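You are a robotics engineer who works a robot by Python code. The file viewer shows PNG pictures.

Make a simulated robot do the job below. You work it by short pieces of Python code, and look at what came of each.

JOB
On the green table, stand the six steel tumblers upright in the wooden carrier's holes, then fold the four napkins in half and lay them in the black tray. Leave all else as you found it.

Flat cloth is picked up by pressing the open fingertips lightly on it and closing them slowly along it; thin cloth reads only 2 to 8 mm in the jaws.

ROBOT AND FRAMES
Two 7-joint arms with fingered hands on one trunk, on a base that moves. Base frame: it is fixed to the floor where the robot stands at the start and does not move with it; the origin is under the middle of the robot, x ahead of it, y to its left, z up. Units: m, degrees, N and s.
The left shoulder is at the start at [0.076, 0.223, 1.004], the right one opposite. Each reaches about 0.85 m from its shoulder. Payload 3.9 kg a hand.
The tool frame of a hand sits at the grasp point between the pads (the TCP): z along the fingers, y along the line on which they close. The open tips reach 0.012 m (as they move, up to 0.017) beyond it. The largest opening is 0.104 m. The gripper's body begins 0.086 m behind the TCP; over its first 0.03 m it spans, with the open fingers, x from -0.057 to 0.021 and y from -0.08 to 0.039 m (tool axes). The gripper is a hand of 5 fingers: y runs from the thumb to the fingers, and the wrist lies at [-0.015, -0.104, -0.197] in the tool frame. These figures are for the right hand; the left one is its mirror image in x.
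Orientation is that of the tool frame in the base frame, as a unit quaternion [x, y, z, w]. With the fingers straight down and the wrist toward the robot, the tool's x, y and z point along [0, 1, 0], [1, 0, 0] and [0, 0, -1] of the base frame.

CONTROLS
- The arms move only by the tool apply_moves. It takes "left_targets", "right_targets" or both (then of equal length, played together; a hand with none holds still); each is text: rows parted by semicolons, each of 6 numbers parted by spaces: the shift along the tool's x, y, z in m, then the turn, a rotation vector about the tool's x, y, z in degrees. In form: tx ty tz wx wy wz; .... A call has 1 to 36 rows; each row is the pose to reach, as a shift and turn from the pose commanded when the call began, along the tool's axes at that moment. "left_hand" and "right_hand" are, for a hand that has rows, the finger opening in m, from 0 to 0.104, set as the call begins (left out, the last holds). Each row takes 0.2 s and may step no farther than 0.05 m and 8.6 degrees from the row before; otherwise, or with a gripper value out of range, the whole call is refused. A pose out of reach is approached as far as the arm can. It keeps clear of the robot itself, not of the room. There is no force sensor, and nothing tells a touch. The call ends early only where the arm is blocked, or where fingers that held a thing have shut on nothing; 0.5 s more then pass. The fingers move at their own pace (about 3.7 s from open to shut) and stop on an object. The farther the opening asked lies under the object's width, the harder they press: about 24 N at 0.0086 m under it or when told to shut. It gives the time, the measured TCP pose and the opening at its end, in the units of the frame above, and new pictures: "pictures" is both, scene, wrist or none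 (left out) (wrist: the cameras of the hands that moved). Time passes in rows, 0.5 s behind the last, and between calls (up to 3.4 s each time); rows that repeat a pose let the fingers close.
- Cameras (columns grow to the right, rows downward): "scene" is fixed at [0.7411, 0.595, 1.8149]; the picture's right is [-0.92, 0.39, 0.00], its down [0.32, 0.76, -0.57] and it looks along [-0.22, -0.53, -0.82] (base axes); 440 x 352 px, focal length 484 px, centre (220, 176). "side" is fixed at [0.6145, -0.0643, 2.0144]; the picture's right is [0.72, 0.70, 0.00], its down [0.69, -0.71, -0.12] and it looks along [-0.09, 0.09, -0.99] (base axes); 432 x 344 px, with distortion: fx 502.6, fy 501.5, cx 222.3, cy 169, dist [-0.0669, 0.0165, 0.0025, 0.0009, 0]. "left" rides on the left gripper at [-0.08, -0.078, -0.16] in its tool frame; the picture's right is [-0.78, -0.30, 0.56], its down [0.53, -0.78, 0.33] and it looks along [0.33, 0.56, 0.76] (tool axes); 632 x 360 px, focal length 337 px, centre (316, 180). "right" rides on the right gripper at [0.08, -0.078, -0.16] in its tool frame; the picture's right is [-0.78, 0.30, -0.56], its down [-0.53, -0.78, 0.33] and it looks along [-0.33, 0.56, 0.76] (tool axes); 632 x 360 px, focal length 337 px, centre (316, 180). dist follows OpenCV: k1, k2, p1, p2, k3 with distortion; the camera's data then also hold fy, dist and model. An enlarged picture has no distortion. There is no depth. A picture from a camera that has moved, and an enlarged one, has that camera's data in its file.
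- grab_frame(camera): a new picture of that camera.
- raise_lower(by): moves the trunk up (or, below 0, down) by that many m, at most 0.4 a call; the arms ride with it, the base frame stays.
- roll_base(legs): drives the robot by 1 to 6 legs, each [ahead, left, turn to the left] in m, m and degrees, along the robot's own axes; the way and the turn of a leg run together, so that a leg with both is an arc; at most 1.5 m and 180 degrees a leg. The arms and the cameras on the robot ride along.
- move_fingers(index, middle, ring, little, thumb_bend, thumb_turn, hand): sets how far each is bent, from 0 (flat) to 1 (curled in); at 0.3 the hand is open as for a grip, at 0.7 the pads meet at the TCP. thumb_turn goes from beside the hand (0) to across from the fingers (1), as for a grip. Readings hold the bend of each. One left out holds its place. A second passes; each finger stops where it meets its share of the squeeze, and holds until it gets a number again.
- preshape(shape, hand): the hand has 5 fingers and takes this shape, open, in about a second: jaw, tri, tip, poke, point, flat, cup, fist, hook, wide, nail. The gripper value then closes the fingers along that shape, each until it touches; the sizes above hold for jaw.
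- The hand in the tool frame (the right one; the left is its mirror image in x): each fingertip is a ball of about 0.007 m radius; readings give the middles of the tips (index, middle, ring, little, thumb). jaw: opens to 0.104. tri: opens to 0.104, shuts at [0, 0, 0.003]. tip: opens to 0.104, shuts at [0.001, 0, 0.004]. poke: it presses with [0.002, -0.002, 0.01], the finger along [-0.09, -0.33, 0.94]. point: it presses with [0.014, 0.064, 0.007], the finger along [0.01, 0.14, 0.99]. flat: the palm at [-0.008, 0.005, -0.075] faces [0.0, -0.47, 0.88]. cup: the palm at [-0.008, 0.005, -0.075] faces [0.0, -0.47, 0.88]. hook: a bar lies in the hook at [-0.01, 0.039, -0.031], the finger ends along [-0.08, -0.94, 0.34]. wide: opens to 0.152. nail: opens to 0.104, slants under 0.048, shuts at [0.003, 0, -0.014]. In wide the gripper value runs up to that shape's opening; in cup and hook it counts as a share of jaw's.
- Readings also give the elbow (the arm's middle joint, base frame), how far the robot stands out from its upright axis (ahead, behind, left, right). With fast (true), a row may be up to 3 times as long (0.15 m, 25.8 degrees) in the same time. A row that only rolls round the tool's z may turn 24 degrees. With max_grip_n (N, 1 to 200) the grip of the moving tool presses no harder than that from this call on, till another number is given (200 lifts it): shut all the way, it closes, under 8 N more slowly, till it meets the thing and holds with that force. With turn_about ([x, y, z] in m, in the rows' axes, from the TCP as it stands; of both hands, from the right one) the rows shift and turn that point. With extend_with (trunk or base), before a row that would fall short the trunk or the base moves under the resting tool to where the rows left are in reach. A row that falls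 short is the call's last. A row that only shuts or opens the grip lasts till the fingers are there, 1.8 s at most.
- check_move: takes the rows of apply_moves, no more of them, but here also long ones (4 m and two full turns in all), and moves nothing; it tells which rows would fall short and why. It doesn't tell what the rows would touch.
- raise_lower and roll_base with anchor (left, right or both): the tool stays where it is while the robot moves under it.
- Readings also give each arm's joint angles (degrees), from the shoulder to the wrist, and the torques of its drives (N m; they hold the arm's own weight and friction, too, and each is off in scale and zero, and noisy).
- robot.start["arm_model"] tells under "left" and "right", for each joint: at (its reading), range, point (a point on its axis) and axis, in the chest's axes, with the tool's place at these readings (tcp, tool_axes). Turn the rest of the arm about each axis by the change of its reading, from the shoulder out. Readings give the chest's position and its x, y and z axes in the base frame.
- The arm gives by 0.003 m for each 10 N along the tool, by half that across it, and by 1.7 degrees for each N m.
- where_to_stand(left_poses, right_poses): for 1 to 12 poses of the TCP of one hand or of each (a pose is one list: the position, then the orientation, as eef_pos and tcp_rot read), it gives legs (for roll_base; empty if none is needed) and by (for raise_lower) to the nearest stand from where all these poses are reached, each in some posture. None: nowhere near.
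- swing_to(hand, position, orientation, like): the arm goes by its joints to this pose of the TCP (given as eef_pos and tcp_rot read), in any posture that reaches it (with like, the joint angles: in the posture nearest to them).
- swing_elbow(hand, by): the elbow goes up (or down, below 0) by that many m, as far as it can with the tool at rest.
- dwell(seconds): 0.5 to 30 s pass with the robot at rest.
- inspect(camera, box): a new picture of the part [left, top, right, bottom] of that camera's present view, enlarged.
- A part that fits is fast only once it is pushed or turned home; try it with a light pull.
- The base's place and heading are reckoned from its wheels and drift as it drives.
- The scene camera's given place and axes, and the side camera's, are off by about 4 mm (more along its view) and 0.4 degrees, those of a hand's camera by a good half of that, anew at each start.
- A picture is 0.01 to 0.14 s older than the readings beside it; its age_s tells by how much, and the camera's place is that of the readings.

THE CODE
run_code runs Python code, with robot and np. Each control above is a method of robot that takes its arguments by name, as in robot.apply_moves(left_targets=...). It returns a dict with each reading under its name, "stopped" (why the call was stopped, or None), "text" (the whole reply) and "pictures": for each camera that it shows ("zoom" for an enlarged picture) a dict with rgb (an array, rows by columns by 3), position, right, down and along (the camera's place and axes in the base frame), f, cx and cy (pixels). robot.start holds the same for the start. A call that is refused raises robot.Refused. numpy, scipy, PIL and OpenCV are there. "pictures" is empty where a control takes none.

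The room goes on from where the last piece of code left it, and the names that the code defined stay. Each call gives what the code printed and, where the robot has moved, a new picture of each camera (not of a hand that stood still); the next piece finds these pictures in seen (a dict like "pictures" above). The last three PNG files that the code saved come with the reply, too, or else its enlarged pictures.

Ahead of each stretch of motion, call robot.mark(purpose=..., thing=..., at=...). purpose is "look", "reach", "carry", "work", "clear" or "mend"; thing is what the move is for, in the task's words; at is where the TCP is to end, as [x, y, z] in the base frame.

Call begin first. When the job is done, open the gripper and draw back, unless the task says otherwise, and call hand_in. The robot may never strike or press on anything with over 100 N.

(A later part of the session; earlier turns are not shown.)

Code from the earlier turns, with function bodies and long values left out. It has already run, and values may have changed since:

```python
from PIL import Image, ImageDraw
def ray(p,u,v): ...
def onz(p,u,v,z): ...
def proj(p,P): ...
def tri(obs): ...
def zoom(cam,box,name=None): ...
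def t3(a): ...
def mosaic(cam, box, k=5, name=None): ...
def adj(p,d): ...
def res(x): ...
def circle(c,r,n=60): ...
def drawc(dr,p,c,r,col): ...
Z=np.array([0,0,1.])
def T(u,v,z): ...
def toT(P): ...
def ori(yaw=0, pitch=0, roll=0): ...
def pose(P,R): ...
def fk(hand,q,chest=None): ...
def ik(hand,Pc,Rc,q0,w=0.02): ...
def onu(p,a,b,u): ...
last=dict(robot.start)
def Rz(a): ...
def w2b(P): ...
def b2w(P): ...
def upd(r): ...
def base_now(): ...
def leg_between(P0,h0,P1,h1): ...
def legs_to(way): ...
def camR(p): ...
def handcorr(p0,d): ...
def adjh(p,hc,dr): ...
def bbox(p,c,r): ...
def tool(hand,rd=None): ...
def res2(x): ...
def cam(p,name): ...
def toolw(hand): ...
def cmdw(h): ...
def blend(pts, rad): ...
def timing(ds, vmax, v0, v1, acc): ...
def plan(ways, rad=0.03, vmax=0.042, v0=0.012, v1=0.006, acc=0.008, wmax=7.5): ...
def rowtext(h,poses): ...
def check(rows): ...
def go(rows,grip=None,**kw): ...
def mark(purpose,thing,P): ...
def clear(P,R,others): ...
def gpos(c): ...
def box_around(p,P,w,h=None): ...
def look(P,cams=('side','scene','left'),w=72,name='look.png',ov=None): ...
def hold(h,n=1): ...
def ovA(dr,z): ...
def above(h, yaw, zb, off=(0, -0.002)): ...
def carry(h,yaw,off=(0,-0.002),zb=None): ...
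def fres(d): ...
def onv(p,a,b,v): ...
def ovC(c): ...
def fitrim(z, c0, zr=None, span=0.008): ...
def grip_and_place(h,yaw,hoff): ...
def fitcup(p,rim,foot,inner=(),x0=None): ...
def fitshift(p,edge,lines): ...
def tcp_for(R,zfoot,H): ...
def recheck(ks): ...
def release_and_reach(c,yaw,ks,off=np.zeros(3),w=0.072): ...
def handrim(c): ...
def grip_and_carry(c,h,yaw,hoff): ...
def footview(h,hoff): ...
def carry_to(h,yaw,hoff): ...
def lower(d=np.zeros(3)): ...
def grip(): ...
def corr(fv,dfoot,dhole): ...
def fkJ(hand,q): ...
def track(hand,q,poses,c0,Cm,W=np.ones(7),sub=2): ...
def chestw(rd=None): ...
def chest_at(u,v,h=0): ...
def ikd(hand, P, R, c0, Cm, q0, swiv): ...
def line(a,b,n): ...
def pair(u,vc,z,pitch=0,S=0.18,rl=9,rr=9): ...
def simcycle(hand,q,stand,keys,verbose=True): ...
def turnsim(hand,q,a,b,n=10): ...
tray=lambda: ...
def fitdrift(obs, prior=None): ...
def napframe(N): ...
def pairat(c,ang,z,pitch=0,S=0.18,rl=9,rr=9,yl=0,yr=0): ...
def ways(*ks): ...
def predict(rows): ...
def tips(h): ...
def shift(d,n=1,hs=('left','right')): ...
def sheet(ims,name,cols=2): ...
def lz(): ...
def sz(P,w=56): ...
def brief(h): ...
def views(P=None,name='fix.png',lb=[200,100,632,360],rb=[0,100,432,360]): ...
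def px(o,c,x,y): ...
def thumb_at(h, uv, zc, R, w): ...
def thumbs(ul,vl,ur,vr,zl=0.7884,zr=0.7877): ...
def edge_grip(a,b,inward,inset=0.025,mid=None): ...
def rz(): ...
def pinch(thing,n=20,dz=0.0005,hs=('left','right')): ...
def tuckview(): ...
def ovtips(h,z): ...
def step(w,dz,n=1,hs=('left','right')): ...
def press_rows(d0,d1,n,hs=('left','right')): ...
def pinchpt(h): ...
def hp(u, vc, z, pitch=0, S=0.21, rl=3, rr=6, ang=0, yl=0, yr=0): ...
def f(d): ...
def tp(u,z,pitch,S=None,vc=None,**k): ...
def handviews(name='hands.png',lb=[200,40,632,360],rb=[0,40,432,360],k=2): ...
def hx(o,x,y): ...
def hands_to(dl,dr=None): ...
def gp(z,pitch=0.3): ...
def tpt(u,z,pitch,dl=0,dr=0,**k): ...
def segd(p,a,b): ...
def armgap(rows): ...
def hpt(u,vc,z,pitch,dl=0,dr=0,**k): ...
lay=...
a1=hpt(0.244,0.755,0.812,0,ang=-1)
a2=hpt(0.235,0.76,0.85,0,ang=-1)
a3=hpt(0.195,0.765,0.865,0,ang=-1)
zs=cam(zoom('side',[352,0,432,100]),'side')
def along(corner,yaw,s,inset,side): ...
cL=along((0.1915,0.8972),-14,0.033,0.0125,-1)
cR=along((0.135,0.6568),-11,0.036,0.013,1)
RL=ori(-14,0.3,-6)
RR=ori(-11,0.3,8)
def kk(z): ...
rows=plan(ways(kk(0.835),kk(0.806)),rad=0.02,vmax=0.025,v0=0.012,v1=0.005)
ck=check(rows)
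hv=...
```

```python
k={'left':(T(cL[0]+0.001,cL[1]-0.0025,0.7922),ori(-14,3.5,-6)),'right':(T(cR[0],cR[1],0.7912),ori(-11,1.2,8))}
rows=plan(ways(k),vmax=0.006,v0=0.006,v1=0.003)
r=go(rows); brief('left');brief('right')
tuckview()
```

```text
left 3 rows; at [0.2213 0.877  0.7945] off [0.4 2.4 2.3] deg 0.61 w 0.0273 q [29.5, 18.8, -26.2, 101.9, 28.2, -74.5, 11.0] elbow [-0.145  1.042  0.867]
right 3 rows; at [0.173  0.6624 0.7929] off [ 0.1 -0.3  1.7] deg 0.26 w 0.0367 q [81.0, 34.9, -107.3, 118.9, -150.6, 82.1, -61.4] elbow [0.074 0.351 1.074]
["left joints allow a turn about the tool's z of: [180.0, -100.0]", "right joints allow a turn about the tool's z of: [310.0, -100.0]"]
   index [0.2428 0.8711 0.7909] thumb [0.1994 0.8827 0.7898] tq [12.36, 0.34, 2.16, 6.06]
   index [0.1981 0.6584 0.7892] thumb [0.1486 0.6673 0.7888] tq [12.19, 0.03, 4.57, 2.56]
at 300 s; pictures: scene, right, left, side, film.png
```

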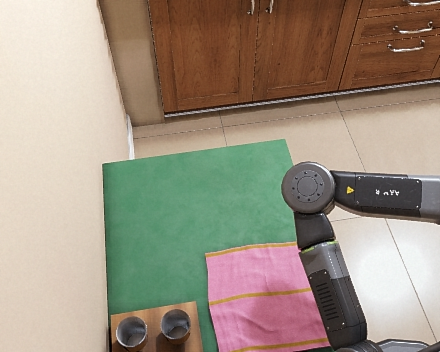

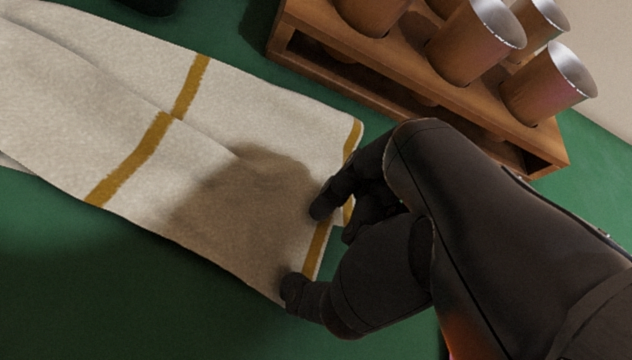

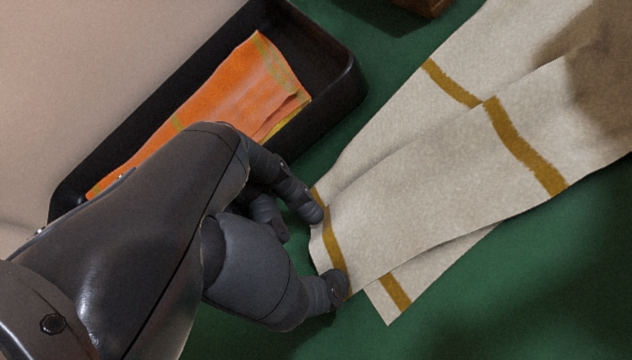

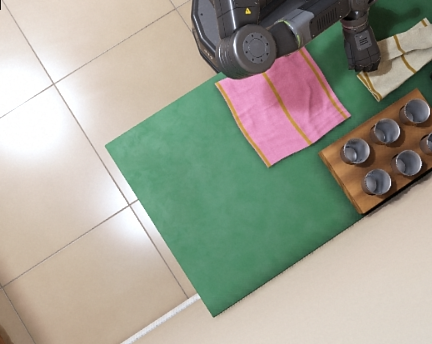

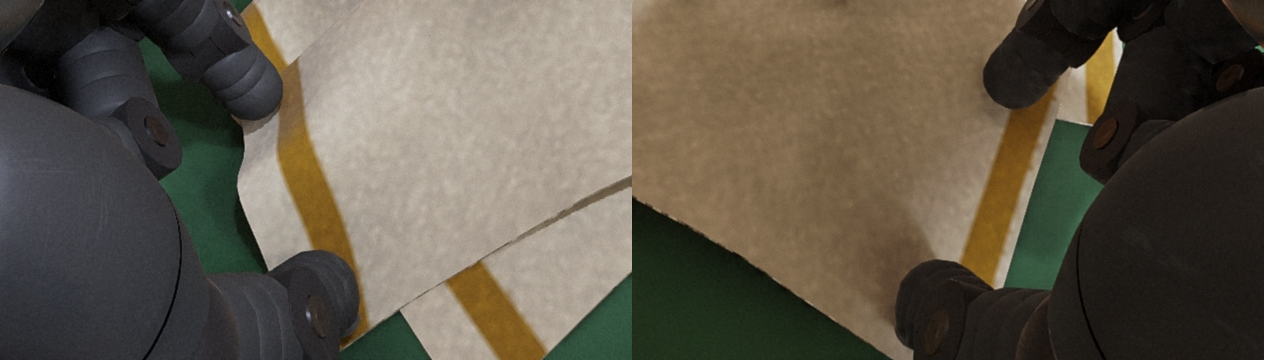

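```python
def press_shift(d0,d1,n,sh,hs=('left','right')):
    o=press_rows(d0,d1,n,hs)
    for h in hs:
        y=o[h][0][1][:,1].copy(); y[2]=0
        o[h]=[(P+y*sh*(i+1)/n,R) for i,(P,R) in enumerate(o[h])]
    return o
r=go(press_shift(0.0016,0.002,4,0.005),{'left':0.013,'right':0.015}); brief('left');brief('right')
tuckview()
```

```text
STOPPED: stopped in row 4 (right hand): the held thing left the tool; the commanded pose is now the measured one
  command reset
left 4 rows; at [0.2269 0.876  0.7925] off [1.1 2.4 0. ] deg 0.42 w 0.0105 q [30.1, 18.3, -26.4, 100.7, 28.1, -74.1, 10.8] elbow [-0.141  1.04   0.868]
  command reset
right 4 rows; at [0.1784 0.6616 0.7916] off [ 0.6 -0.3  0.7] deg 0.33 w 0.0168 q [81.1, 35.0, -107.2, 118.2, -150.5, 81.4, -62.0] elbow [0.074 0.35  1.074]
["left joints allow a turn about the tool's z of: [180.0, -100.0]", "right joints allow a turn about the tool's z of: [310.0, -90.0]", 'stopped in row 4 (right hand): the held thing left the tool; the commanded pose is now the measured one']
   index [0.2314 0.8727 0.7911] thumb [0.215  0.8774 0.789 ] tq [15.22, 0.89, 2.89, 7.16]
   index [0.1851 0.6621 0.7917] thumb [0.1708 0.6643 0.7909] tq [13.26, -0.38, 5.39, 2.67]
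at 301 s; pictures: scene, right, left, side, film.png
```

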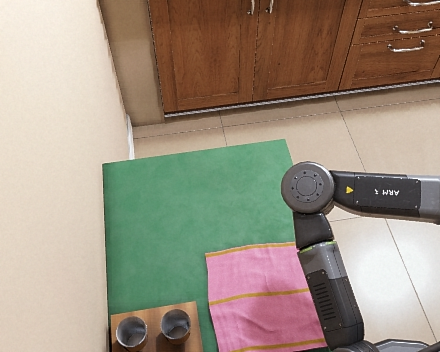

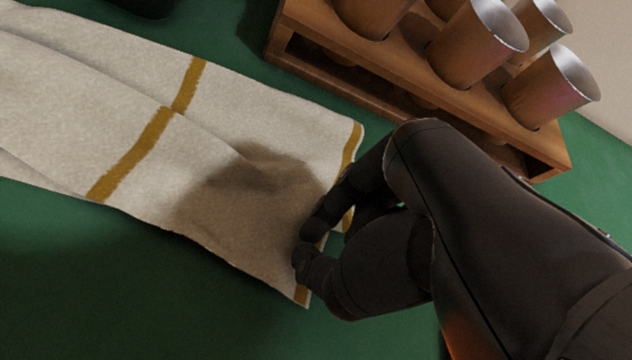

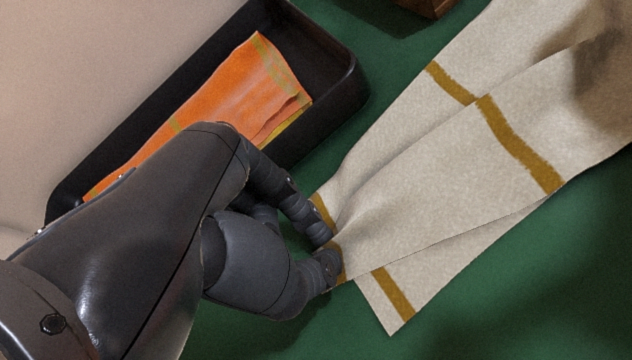

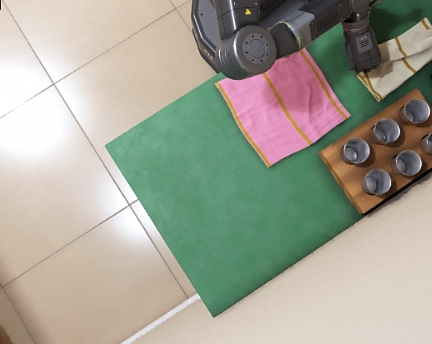

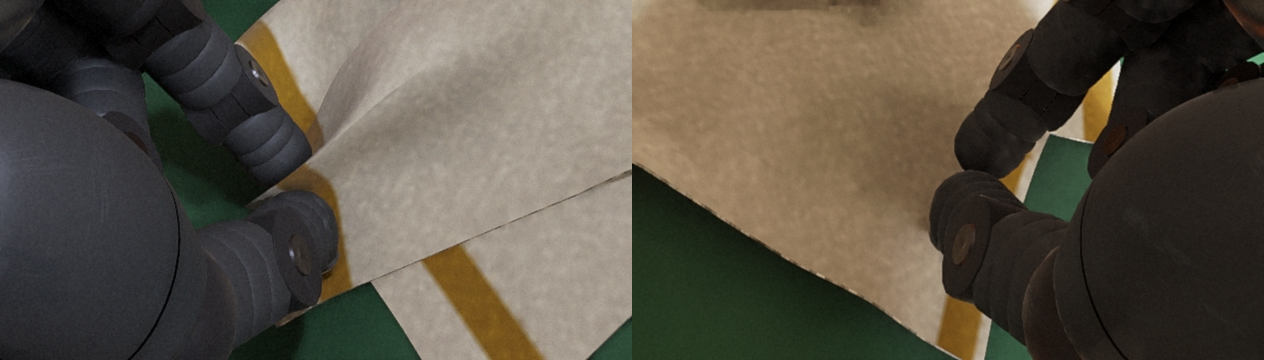

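```python
Rr=ori(-11,0.8,8); cR=along((0.1365,0.6568),-11,0.042,0.013,1)
Pc,_=cmdw('right'); up=(T(*cR,0.802),Rr)
rr=line(cmdw('right'),(Pc+0.008*Z,Rr),2)+line((Pc+0.008*Z,Rr),up,6)+line(up,(T(*cR,0.7903),Rr),3)
rl=press_rows(0.001,0.001,len(rr),hs=('left',))['left']
r=go({'left':rl,'right':rr},{'left':0,'right':0.05},max_grip_n=6); brief('left');brief('right')
tuckview()
```

```text
left 11 rows; at [0.2267 0.8762 0.7931] off [-0.1  0.2  1.6] deg 0.26 w 0.0049 q [30.1, 18.3, -26.4, 100.7, 28.1, -74.0, 10.8] elbow [-0.142  1.04   0.868]
right 11 rows; at [0.1797 0.6621 0.7926] off [-0.4  0.6  2.3] deg 0.41 w 0.0504 q [81.2, 35.1, -107.0, 117.8, -150.2, 81.0, -62.4] elbow [0.074 0.35  1.075]
["left joints allow a turn about the tool's z of: [180.0, -100.0]", "right joints allow a turn about the tool's z of: [310.0, -90.0]"]
   index [0.23   0.8732 0.7908] thumb [0.2164 0.8779 0.7907] tq [12.95, 0.58, 2.39, 6.11]
   index [0.211  0.6575 0.7894] thumb [0.1475 0.6677 0.7886] tq [12.21, 0.6, 4.45, 2.09]
at 304 s; pictures: scene, right, left, side, film.png
```

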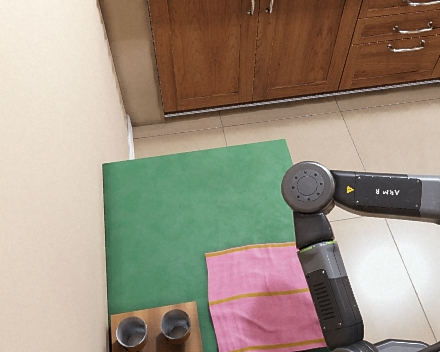

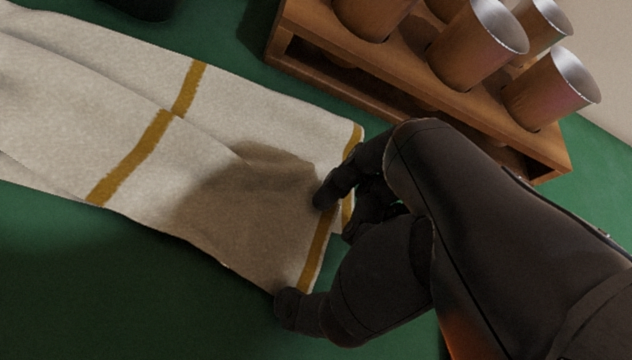

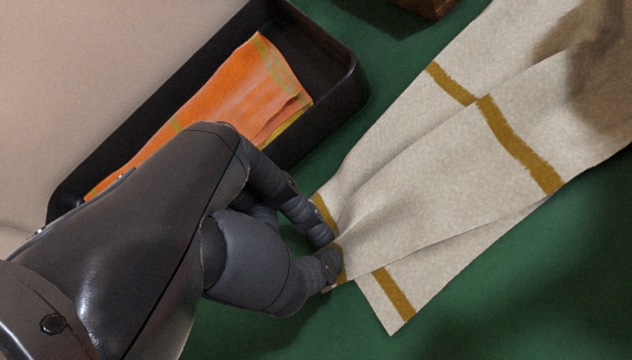

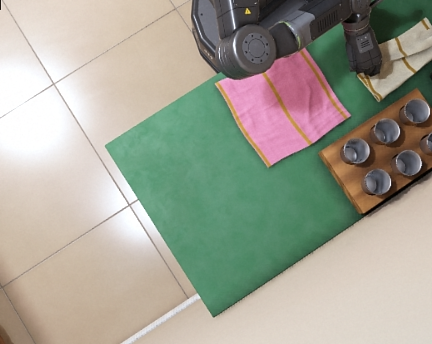

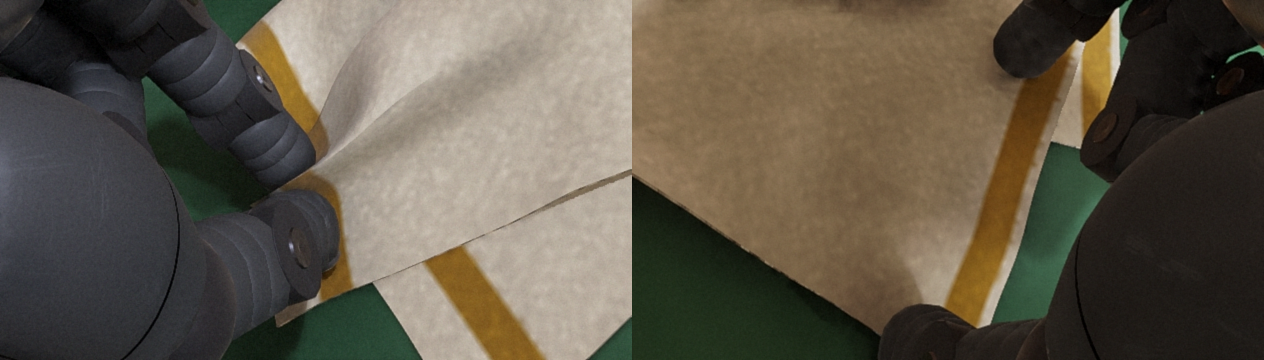

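```python
r=go(press_shift(0.0026,0.003,3,0.004,hs=('right',)),{'right':0.03}); brief('right')
tuckview()
```

```text
right 3 rows; at [0.1835 0.6619 0.7914] off [-0.4  1.2  1.8] deg 0.38 w 0.0333 q [81.2, 35.1, -107.0, 117.0, -150.0, 80.3, -62.8] elbow [0.074 0.35  1.075]
["right joints allow a turn about the tool's z of: [310.0, -90.0]"]
   index [0.2011 0.66   0.7903] thumb [0.1635 0.6667 0.7884] tq [12.33, 0.26, 4.26, 1.49]
at 305 s; pictures: scene, right, side, film.png
```

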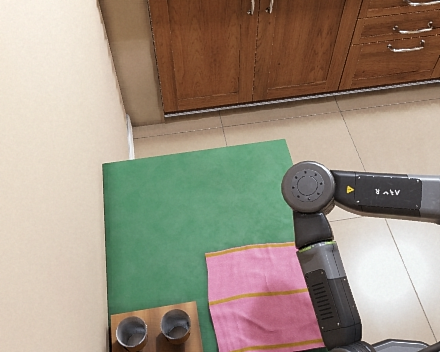

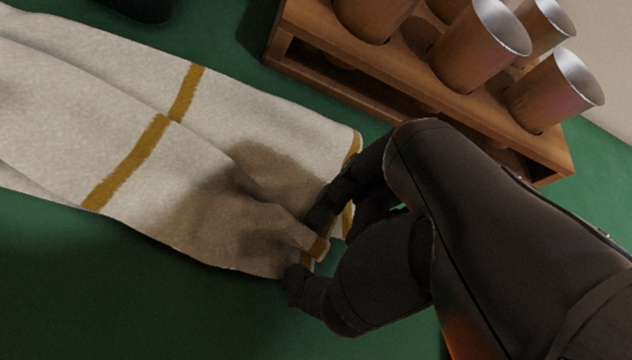

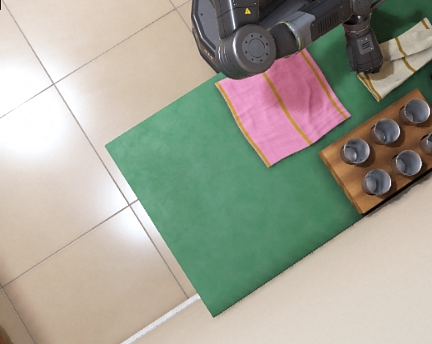

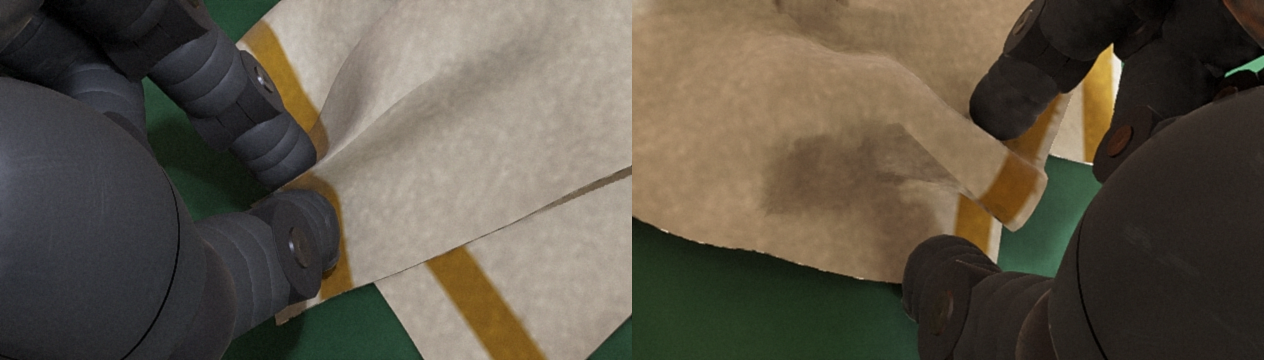

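```python
r=go(press_rows(0.0012,0.002,7,hs=('right',)),{'right':0}); brief('right'); print(last['left_gripper_width'])
tuckview()
```

```text
right 7 rows; at [0.184  0.6607 0.7908] off [-0.2 -0.1  1.4] deg 0.41 w 0.0147 q [81.1, 35.2, -107.1, 117.1, -150.3, 80.4, -62.7] elbow [0.074 0.35  1.075]
["right joints allow a turn about the tool's z of: [310.0, -90.0]"]
   index [0.1933 0.6618 0.7899] thumb [0.176  0.6628 0.7902] tq [12.51, 0.52, 4.77, 2.37]
0.0042
at 307 s; pictures: scene, right, side, film.png
```

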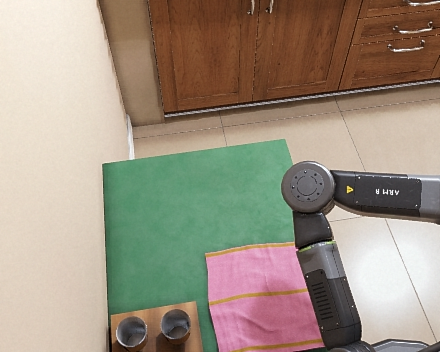

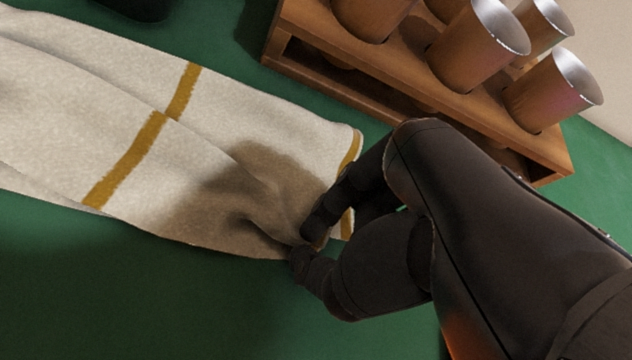

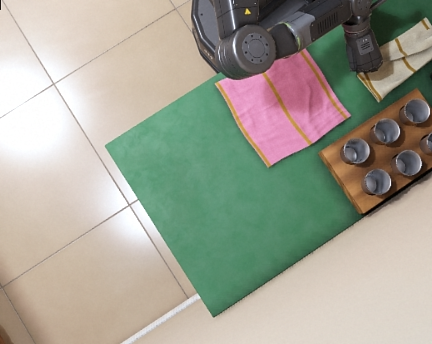

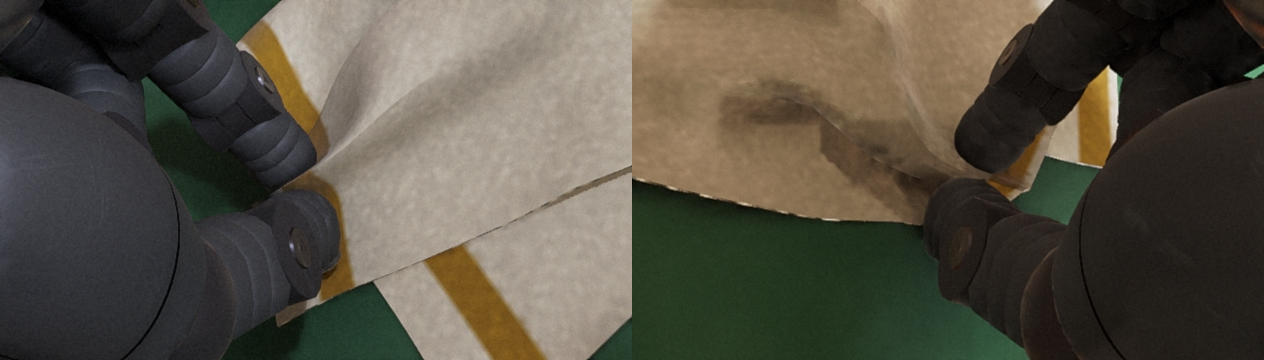

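```python
OFFP={h:toolw(h)[1].T@(T(*pinchpt(h))-toolw(h)[0]) for h in ('left','right')}; print(OFFP,pinchpt('left'),pinchpt('right'))
SS=0.217
k1=hp(0.207,0.769,0.835,2,S=SS,rl=5,rr=7,ang=-9,yl=-2,yr=0)
mark('work','white napkin',k1['right'][0])
rows=plan(ways(k1),vmax=0.01,v0=0.004,v1=0.008,acc=0.003)
r=go(rows); brief('left');brief('right')
hv=handviews()
```

```text
{'left': array([-0.0012, -0.0034,  0.0023]), 'right': array([0.0017, 0.0004, 0.001 ])} [0.2231 0.8757 0.7907] [0.1846 0.6623 0.7901]
STOPPED: stopped in row 6 (right hand): the held thing left the tool; the commanded pose is now the measured one
  command reset
left 6 rows; at [0.2275 0.8772 0.837 ] off [ 0.   0.2 -0.3] deg 0.27 w 0.0042 q [34.8, 17.3, -26.1, 104.1, 26.8, -83.6, 15.5] elbow [-0.118  1.038  0.88 ]
  command reset
right 6 rows; at [0.1894 0.6603 0.8359] off [0.  0.2 0.1] deg 0.19 w 0.0 q [86.4, 36.3, -104.5, 120.2, -144.5, 82.9, -67.1] elbow [0.076 0.346 1.101]
["left joints allow a turn about the tool's z of: [180.0, -80.0]", "right joints allow a turn about the tool's z of: [280.0, -70.0]", 'stopped in row 6 (right hand): the held thing left the tool; the commanded pose is now the measured one']
   index [0.2309 0.8744 0.8345] thumb [0.2174 0.8795 0.8345] tq [16.52, 0.68, 3.71, 7.08]
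   index [0.1967 0.6604 0.8311] thumb [0.1832 0.6618 0.8323] tq [14.05, -0.13, 5.82, 2.17]
at 309 s; pictures: scene, right, left, side, hands.png
```

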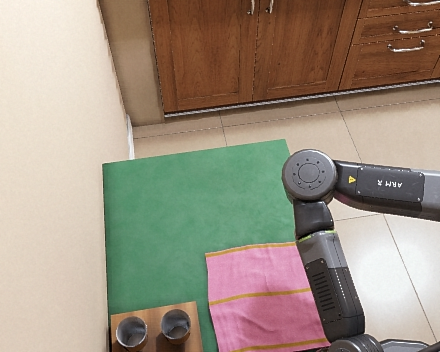

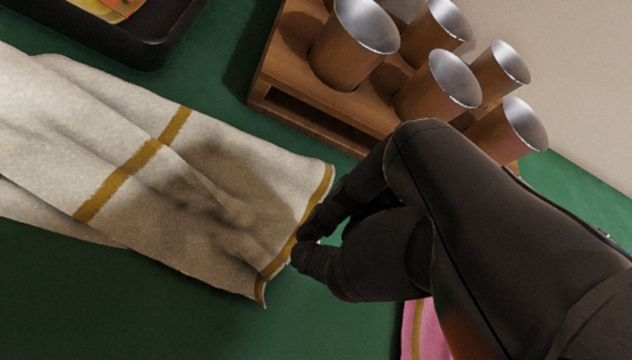

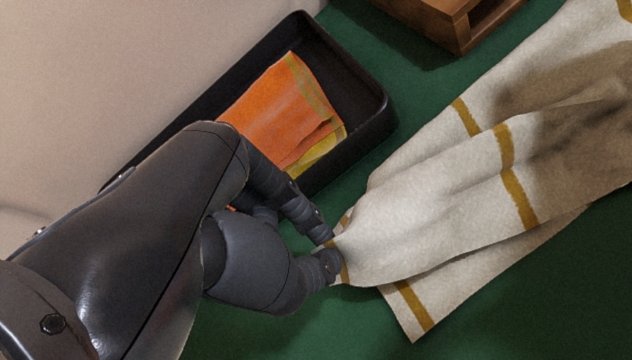

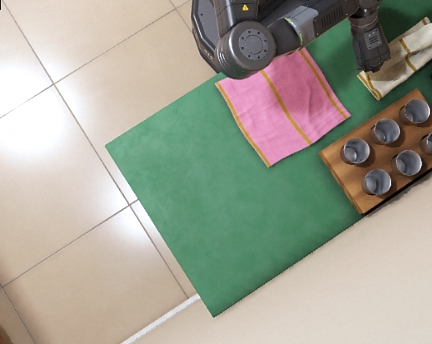

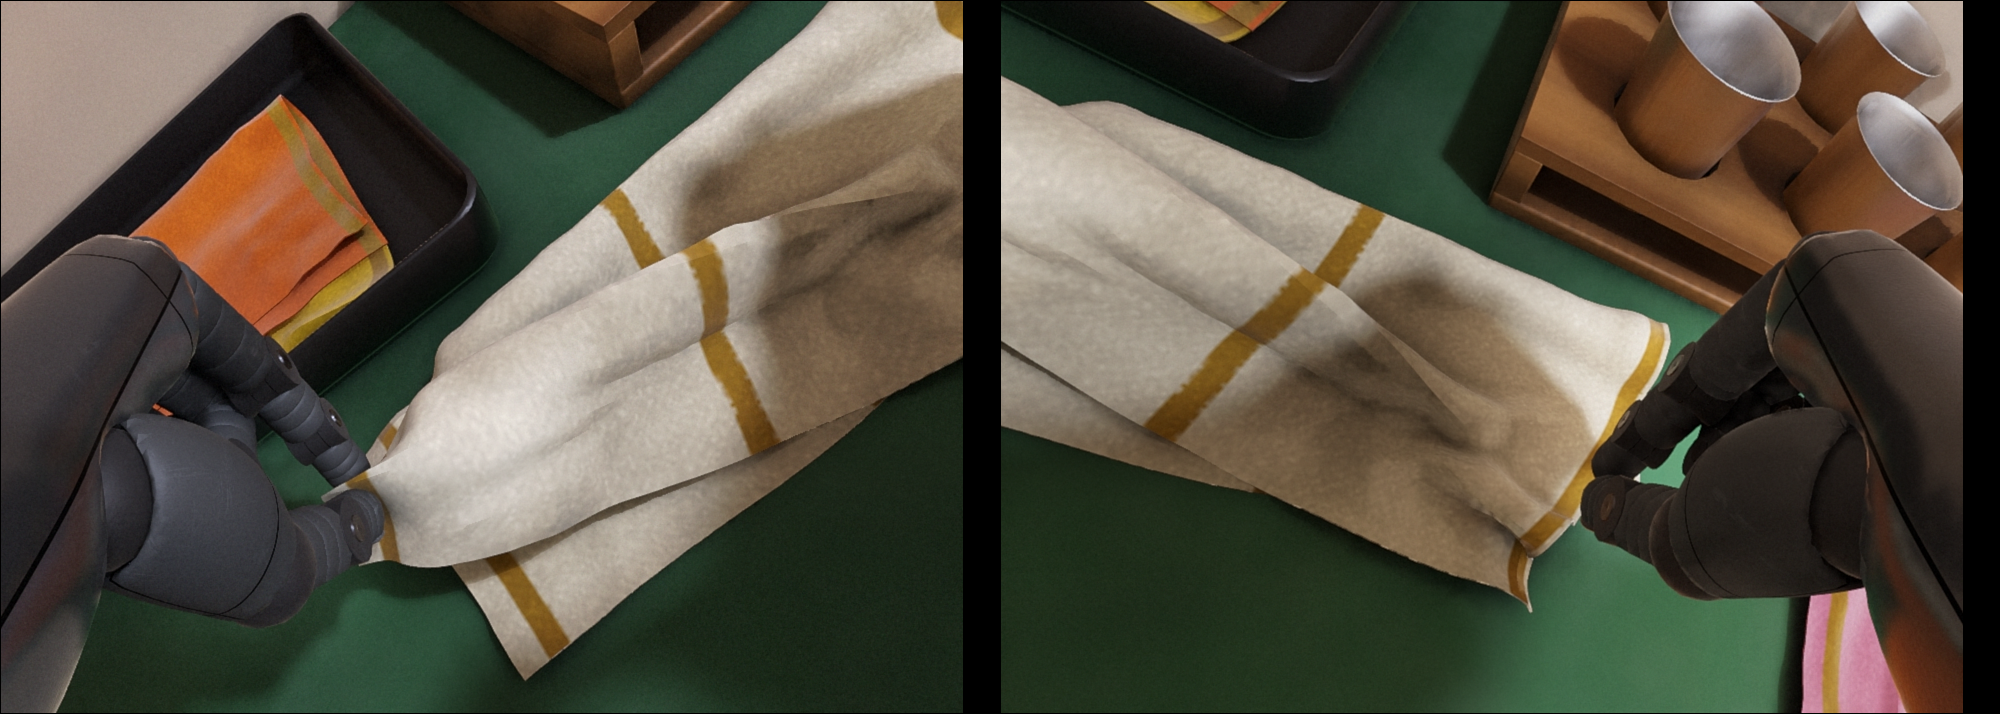

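```python
z1=cam(zoom('right',[200,215,340,325]),'right'); zs=cam(zoom('side',[345,55,385,100]),'side')
S_=Image.new('RGB',(1900,720)); S_.paste(Image.fromarray(z1['rgb']).resize((z1['rgb'].shape[1]*3//2,z1['rgb'].shape[0]*3//2)),(0,0)); S_.paste(Image.fromarray(zs['rgb']).resize((zs['rgb'].shape[1]*2,zs['rgb'].shape[0]*2)),(1000,0)); S_.save('film.png')
for n,p,z in [('NR',(1531,611),.784),('e0',(1528,580),.784),('nose',(1532,556),.787),('e1',(1577,520),.785),('e2',(1605,440),.787),('ne',(1480,577),.784),('ne2',(1400,550),.784)]:
    print(n,np.round(toT(onz(*hx(hv,*p),z)),4))
```

```text
NR [0.1591 0.6634 0.784 ]
e0 [0.1681 0.6667 0.784 ]
nose [0.175  0.6681 0.787 ]
e1 [0.1916 0.6545 0.785 ]
e2 [0.2233 0.6506 0.787 ]
ne [0.1651 0.6823 0.784 ]
ne2 [0.1666 0.7084 0.784 ]
at 309 s; pictures: film.png
```

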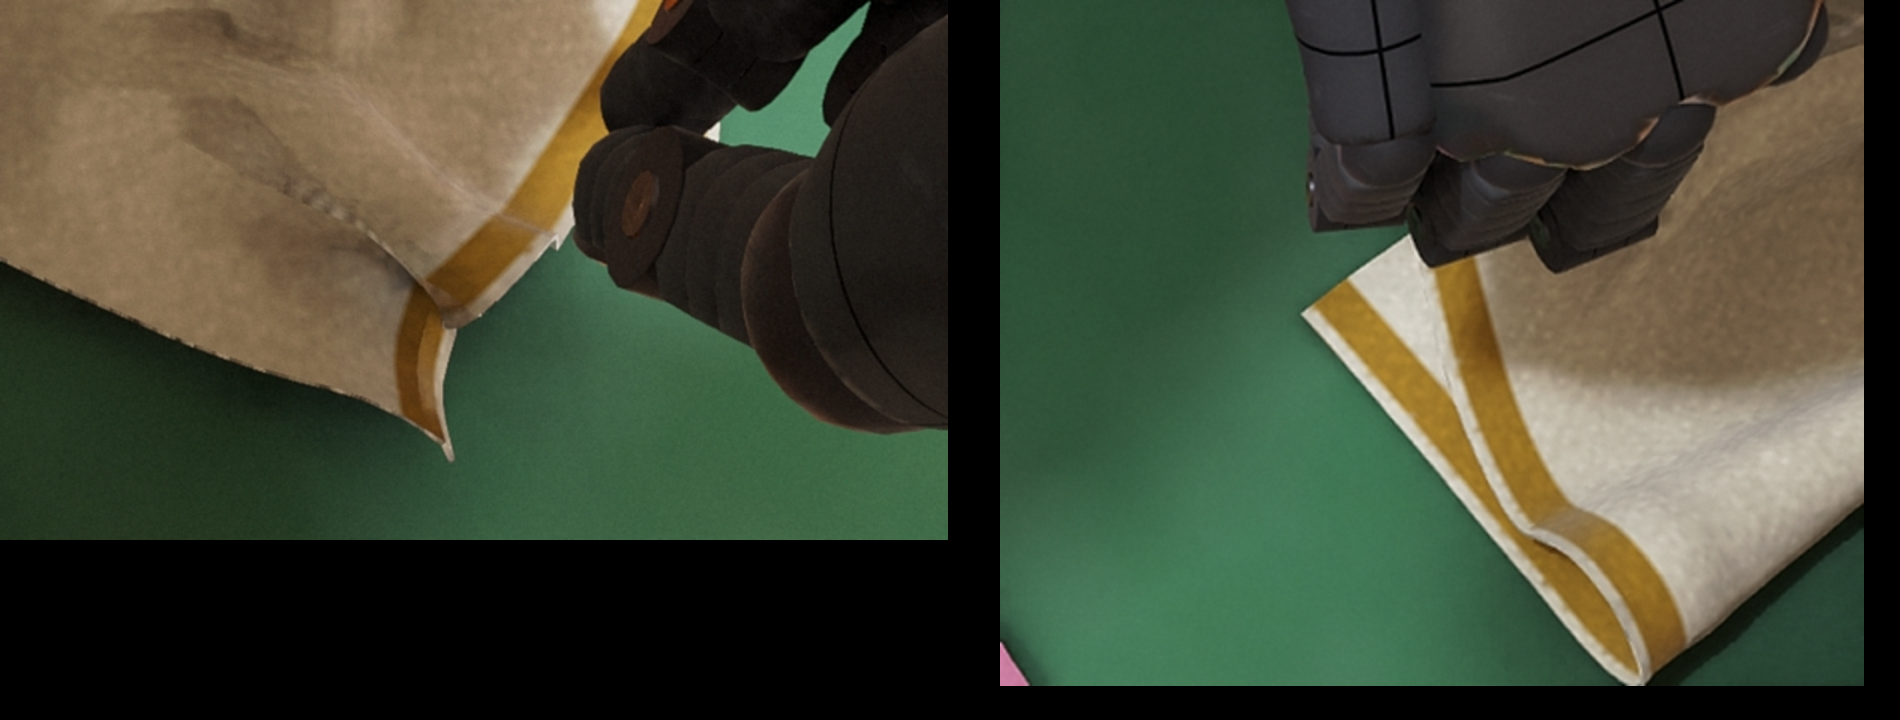

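```python
mark('mend','white napkin',T(0.187,0.672,0.791))
Rr=ori(-15,0.8,8); cR=np.array([0.187,0.6715])
up=(T(*cR,0.808),Rr)
rr=line(cmdw('right'),up,5)+line(up,(T(*cR,0.7908),Rr),4)
r=go({'right':rr},{'right':0.033}); brief('right')
tuckview()
```

```text
right 9 rows; at [0.1872 0.672  0.7928] off [0.3 0.5 2. ] deg 0.25 w 0.0304 q [80.6, 31.8, -105.6, 114.9, -148.4, 84.5, -59.6] elbow [0.081 0.368 1.071]
["right joints allow a turn about the tool's z of: [310.0, -100.0]"]
   index [0.2099 0.6665 0.7889] thumb [0.1641 0.679  0.7895] tq [11.68, -0.78, 4.28, 2.06]
at 311 s; pictures: scene, right, side, film.png
```

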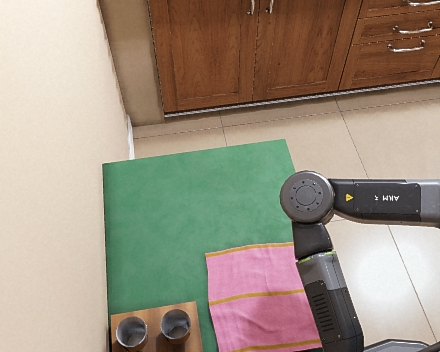

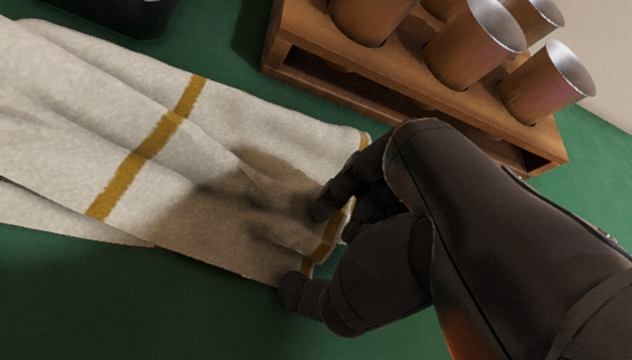

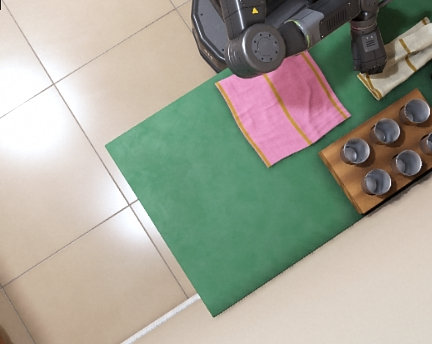

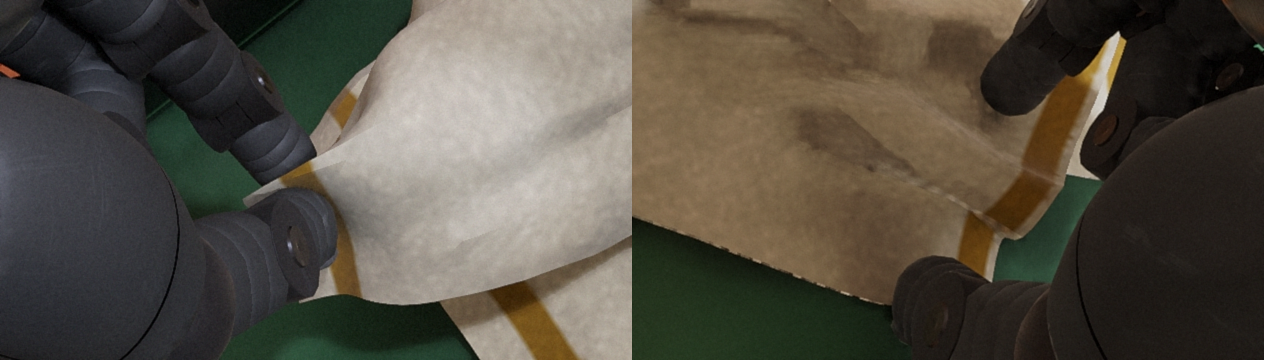

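```python
def push_close(h,shifts,dz,w):
    Pm,_=toolw(h); P,R=cmdw(h); y=R[:,1].copy(); y[2]=0
    rr=[(np.r_[(P+y*s)[:2],Pm[2]-d],R) for s,d in zip(shifts,dz)]
    return go({h:rr},{h:w})
r=push_close('right',[0.005,0.009],[0.0024,0.003],0.019); brief('right')
tuckview()
```

```text
right 2 rows; at [0.195  0.6697 0.7915] off [-0.6  0.7  1.7] deg 0.21 w 0.0224 q [80.8, 32.2, -105.4, 113.6, -147.9, 83.0, -60.7] elbow [0.08  0.366 1.072]
["right joints allow a turn about the tool's z of: [310.0, -100.0]"]
   index [0.205  0.6695 0.7898] thumb [0.181  0.6747 0.79  ] tq [12.85, 0.37, 4.36, 0.77]
at 312 s; pictures: scene, right, side, film.png
```

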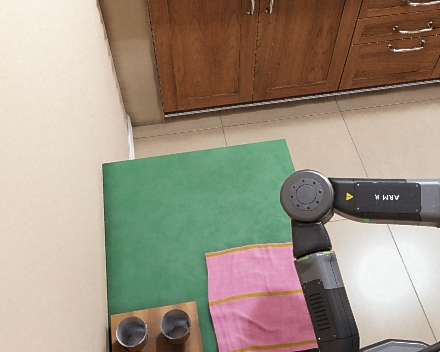

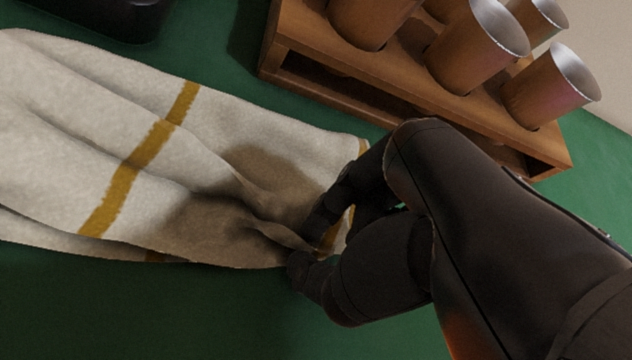

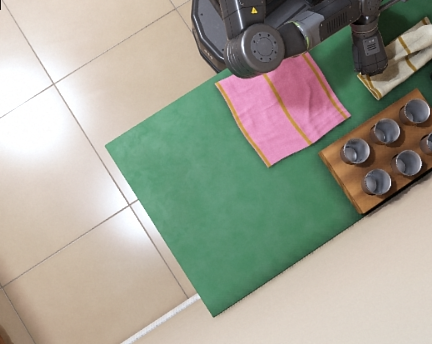

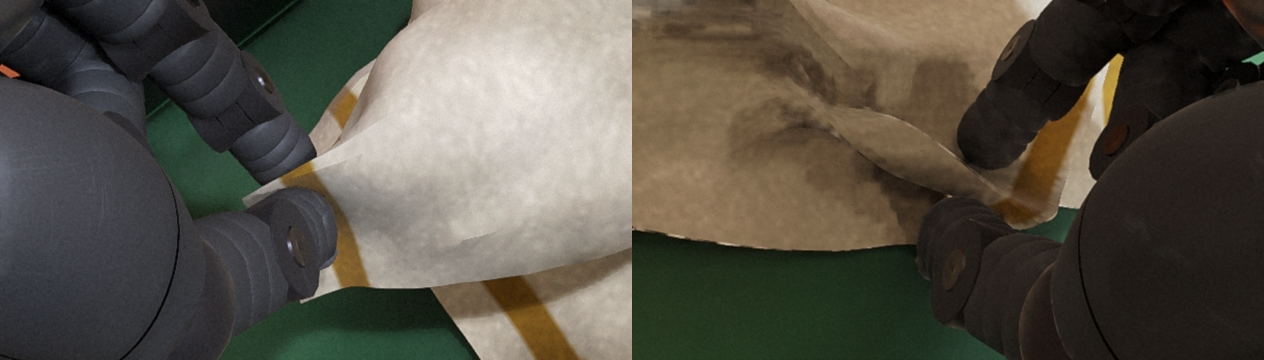

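```python
r=push_close('right',[0.004,0.007,0.007,0.007,0.007],[0.002,0.0025,0.0025,0.0025,0.0025],0); brief('right')
tuckview()
```

```text
right 5 rows; at [0.2011 0.6688 0.7912] off [-1.   1.7  2.2] deg 0.16 w 0.0109 q [80.9, 32.4, -105.4, 112.5, -147.8, 81.9, -61.6] elbow [0.079 0.365 1.072]
["right joints allow a turn about the tool's z of: [310.0, -100.0]"]
   index [0.2066 0.669  0.7893] thumb [0.1906 0.6711 0.7892] tq [13.45, 1.5, 4.45, 0.42]
at 314 s; pictures: scene, right, side, film.png
```

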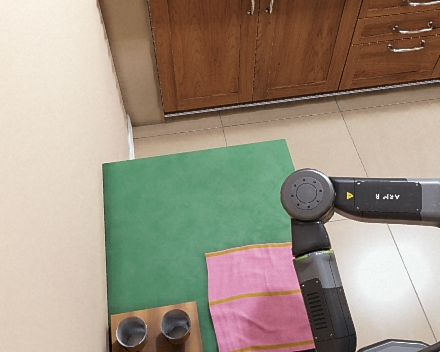

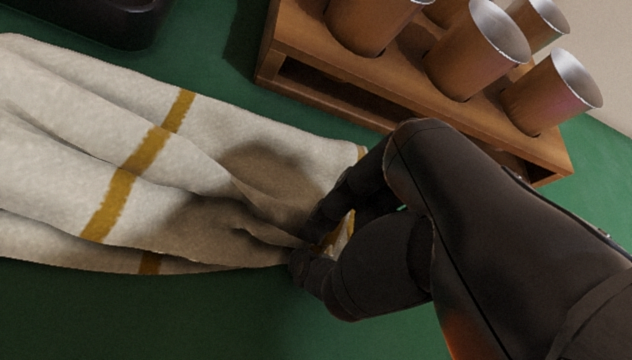

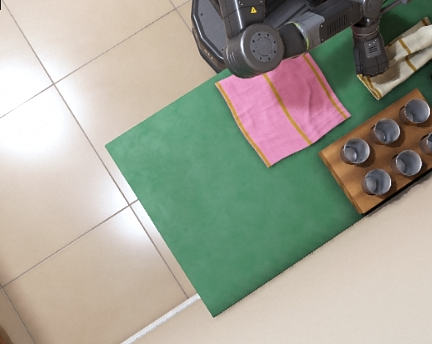

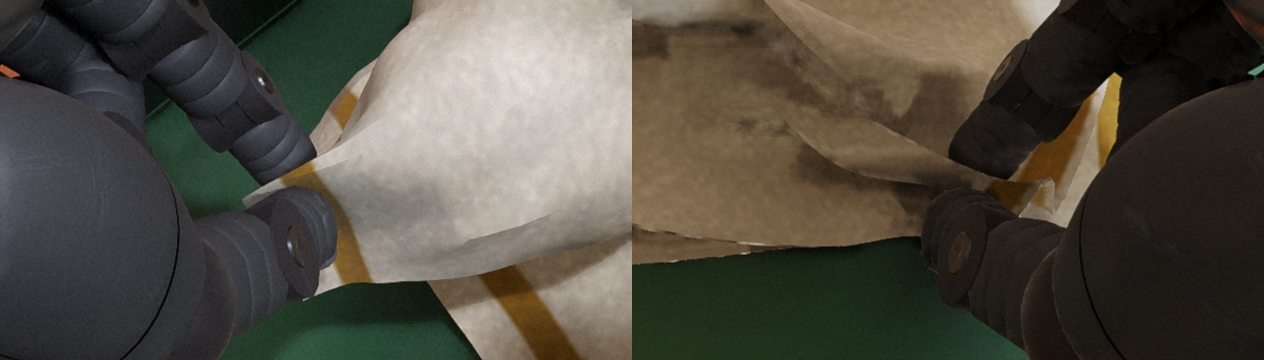

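```python
OFFP={h:toolw(h)[1].T@(T(*pinchpt(h))-toolw(h)[0]) for h in ('left','right')}; print(OFFP,pinchpt('left'),pinchpt('right'))
SS=0.214
k1=hp(0.212,0.772,0.838,2,S=SS,rl=5,rr=7,ang=-6,yl=-3,yr=-3)
mark('work','white napkin',k1['right'][0])
rows=plan(ways(k1),vmax=0.01,v0=0.004,v1=0.008,acc=0.003)
r=go(rows); brief('left');brief('right')
hv=handviews()
```

```text
{'left': array([-0.0006, -0.0034,  0.0024]), 'right': array([ 0.0003, -0.0028,  0.002 ])} [0.2234 0.8774 0.8344] [0.1986 0.6701 0.7892]
left 6 rows; at [0.2268 0.8786 0.8405] off [ 0.2 -0.2 -0. ] deg 0.26 w 0.0042 q [35.0, 17.0, -26.0, 104.7, 25.5, -84.9, 17.4] elbow [-0.117  1.036  0.88 ]
right 6 rows; at [0.2033 0.6643 0.8402] off [-0.2 -0.2  0.2] deg 0.09 w 0.007 q [86.9, 35.6, -103.7, 117.7, -143.6, 81.7, -68.6] elbow [0.078 0.349 1.103]
["left joints allow a turn about the tool's z of: [190.0, -80.0]", "right joints allow a turn about the tool's z of: [280.0, -70.0]"]
   index [0.2302 0.8759 0.838 ] thumb [0.2166 0.8805 0.838 ] tq [16.97, 0.27, 3.48, 7.48]
   index [0.21   0.664  0.8377] thumb [0.1953 0.6659 0.8387] tq [14.15, 0.25, 6.07, 2.14]
at 316 s; pictures: scene, right, left, side, hands.png
```

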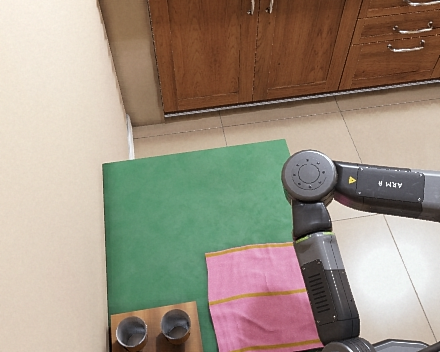

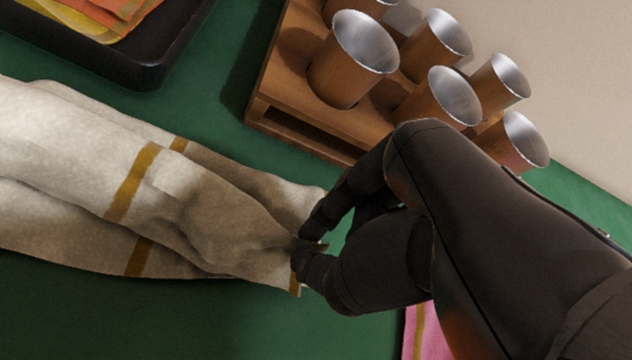

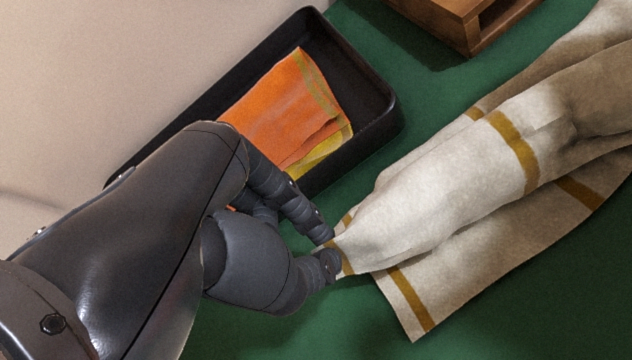

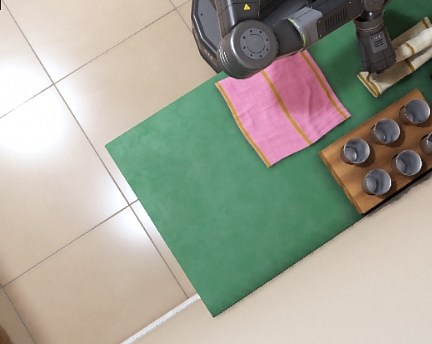

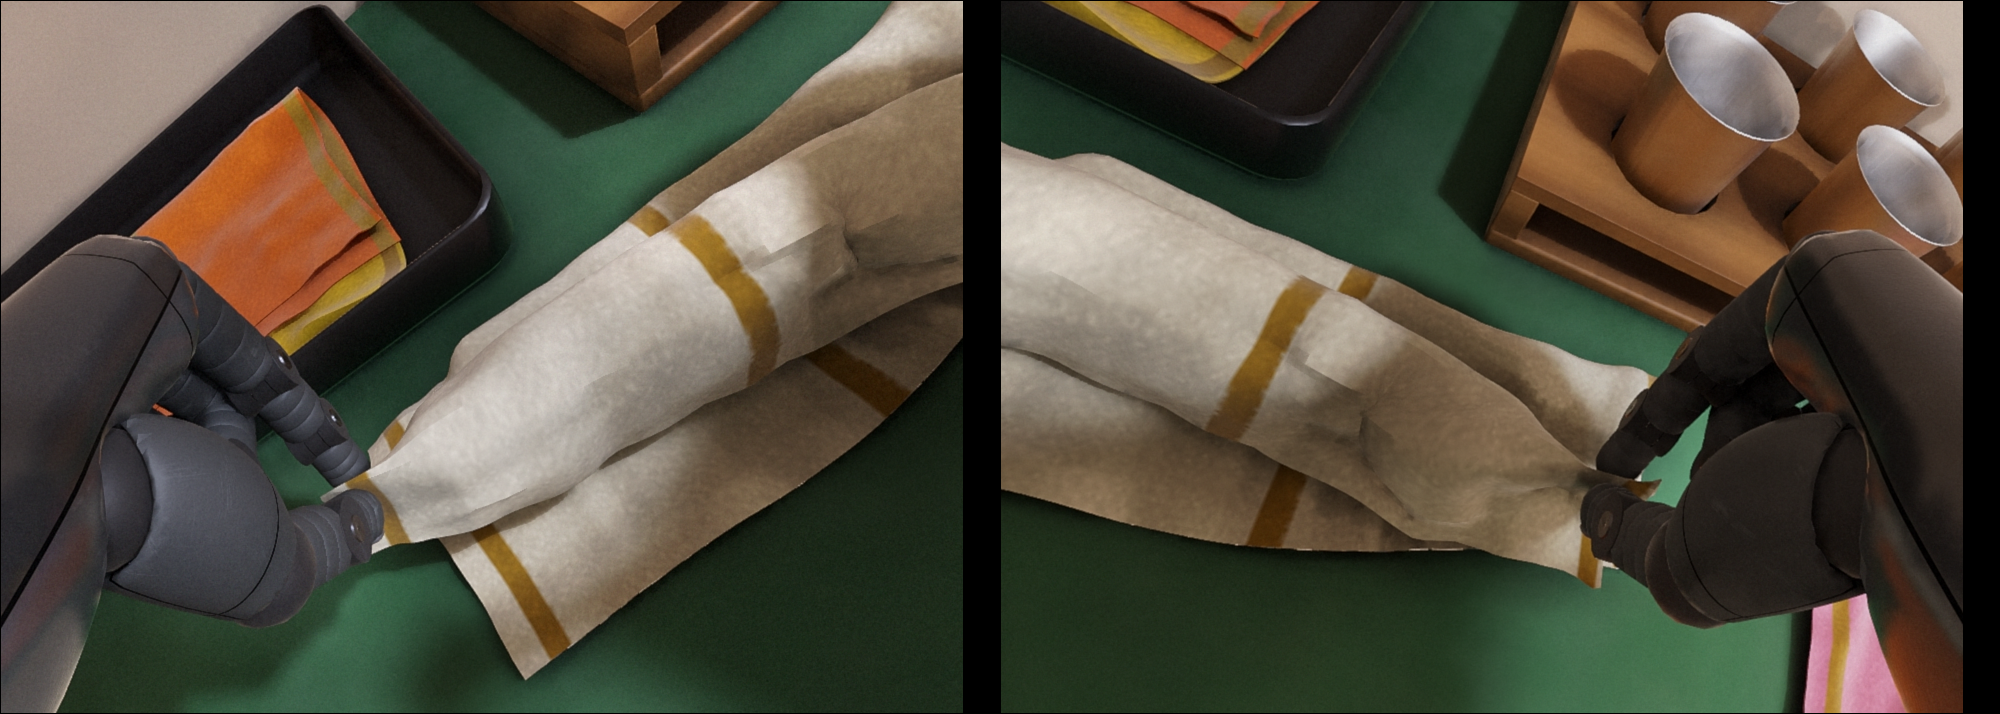

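```python
SS=0.216
k2=hp(0.235,0.785,0.95,6,S=SS,rl=4,rr=6,ang=-3,yl=-1,yr=-1)
k3=hp(0.28,0.865,1.04,10,S=SS,ang=-2.5)
k4=tp(0.335,1.05,10)
rows=plan(ways(k2,k3,k4),rad=0.05,vmax=0.025,v0=0.008,v1=0.005,acc=0.004)
predict(rows); print(check(rows))
o=track('left',last['left_joint angles'],rows['left'],*chestw(),sub=1)
for x,(P,R) in list(zip(o,rows['left']))[::2]: print(np.round(toT(P),3),np.round(x[0]),np.round(toT(x[1][3]),3))
```

```text
left 17 rows, margin J6 17 elbow end [-0.02  1.08  1.02] elbow vmax 1.081 wrist vmax 1.080
right 17 rows, margin J5 22 elbow end [0.1  0.51 1.21] elbow vmax 0.514 wrist vmax 0.802
cameras apart 0.076
every row is in reach
[0.228 0.88  0.85 ] [ 36.  17. -26. 105.  25. -86.  18.] [-0.113  1.036  0.883]
[0.233 0.884 0.88 ] [ 39.  17. -25. 106.  25. -89.  19.] [-0.1    1.037  0.892]
[0.24  0.891 0.924] [ 44.  16. -24. 107.  25. -94.  21.] [-0.079  1.038  0.909]
[0.252 0.909 0.967] [ 49.  16. -22. 106.  27. -97.  21.] [-0.059  1.043  0.932]
[0.268 0.938 1.003] [ 54.  18. -19. 103.  29. -98.  18.] [-0.045  1.054  0.955]
[0.288 0.971 1.033] [ 59.  20. -17.  97.  31. -96.  14.] [-0.035  1.066  0.978]
[0.313 1.008 1.047] [ 63.  21. -15.  88.  33. -93.   9.] [-0.026  1.075  1.001]
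[0.332 1.034 1.051] [ 66.  22. -15.  81.  34. -90.   5.] [-0.021  1.079  1.016]
[0.343 1.049 1.053] [ 68.  22. -15.  76.  35. -88.   2.] [-0.018  1.081  1.025]
at 316 s; pictures: scene, side
```

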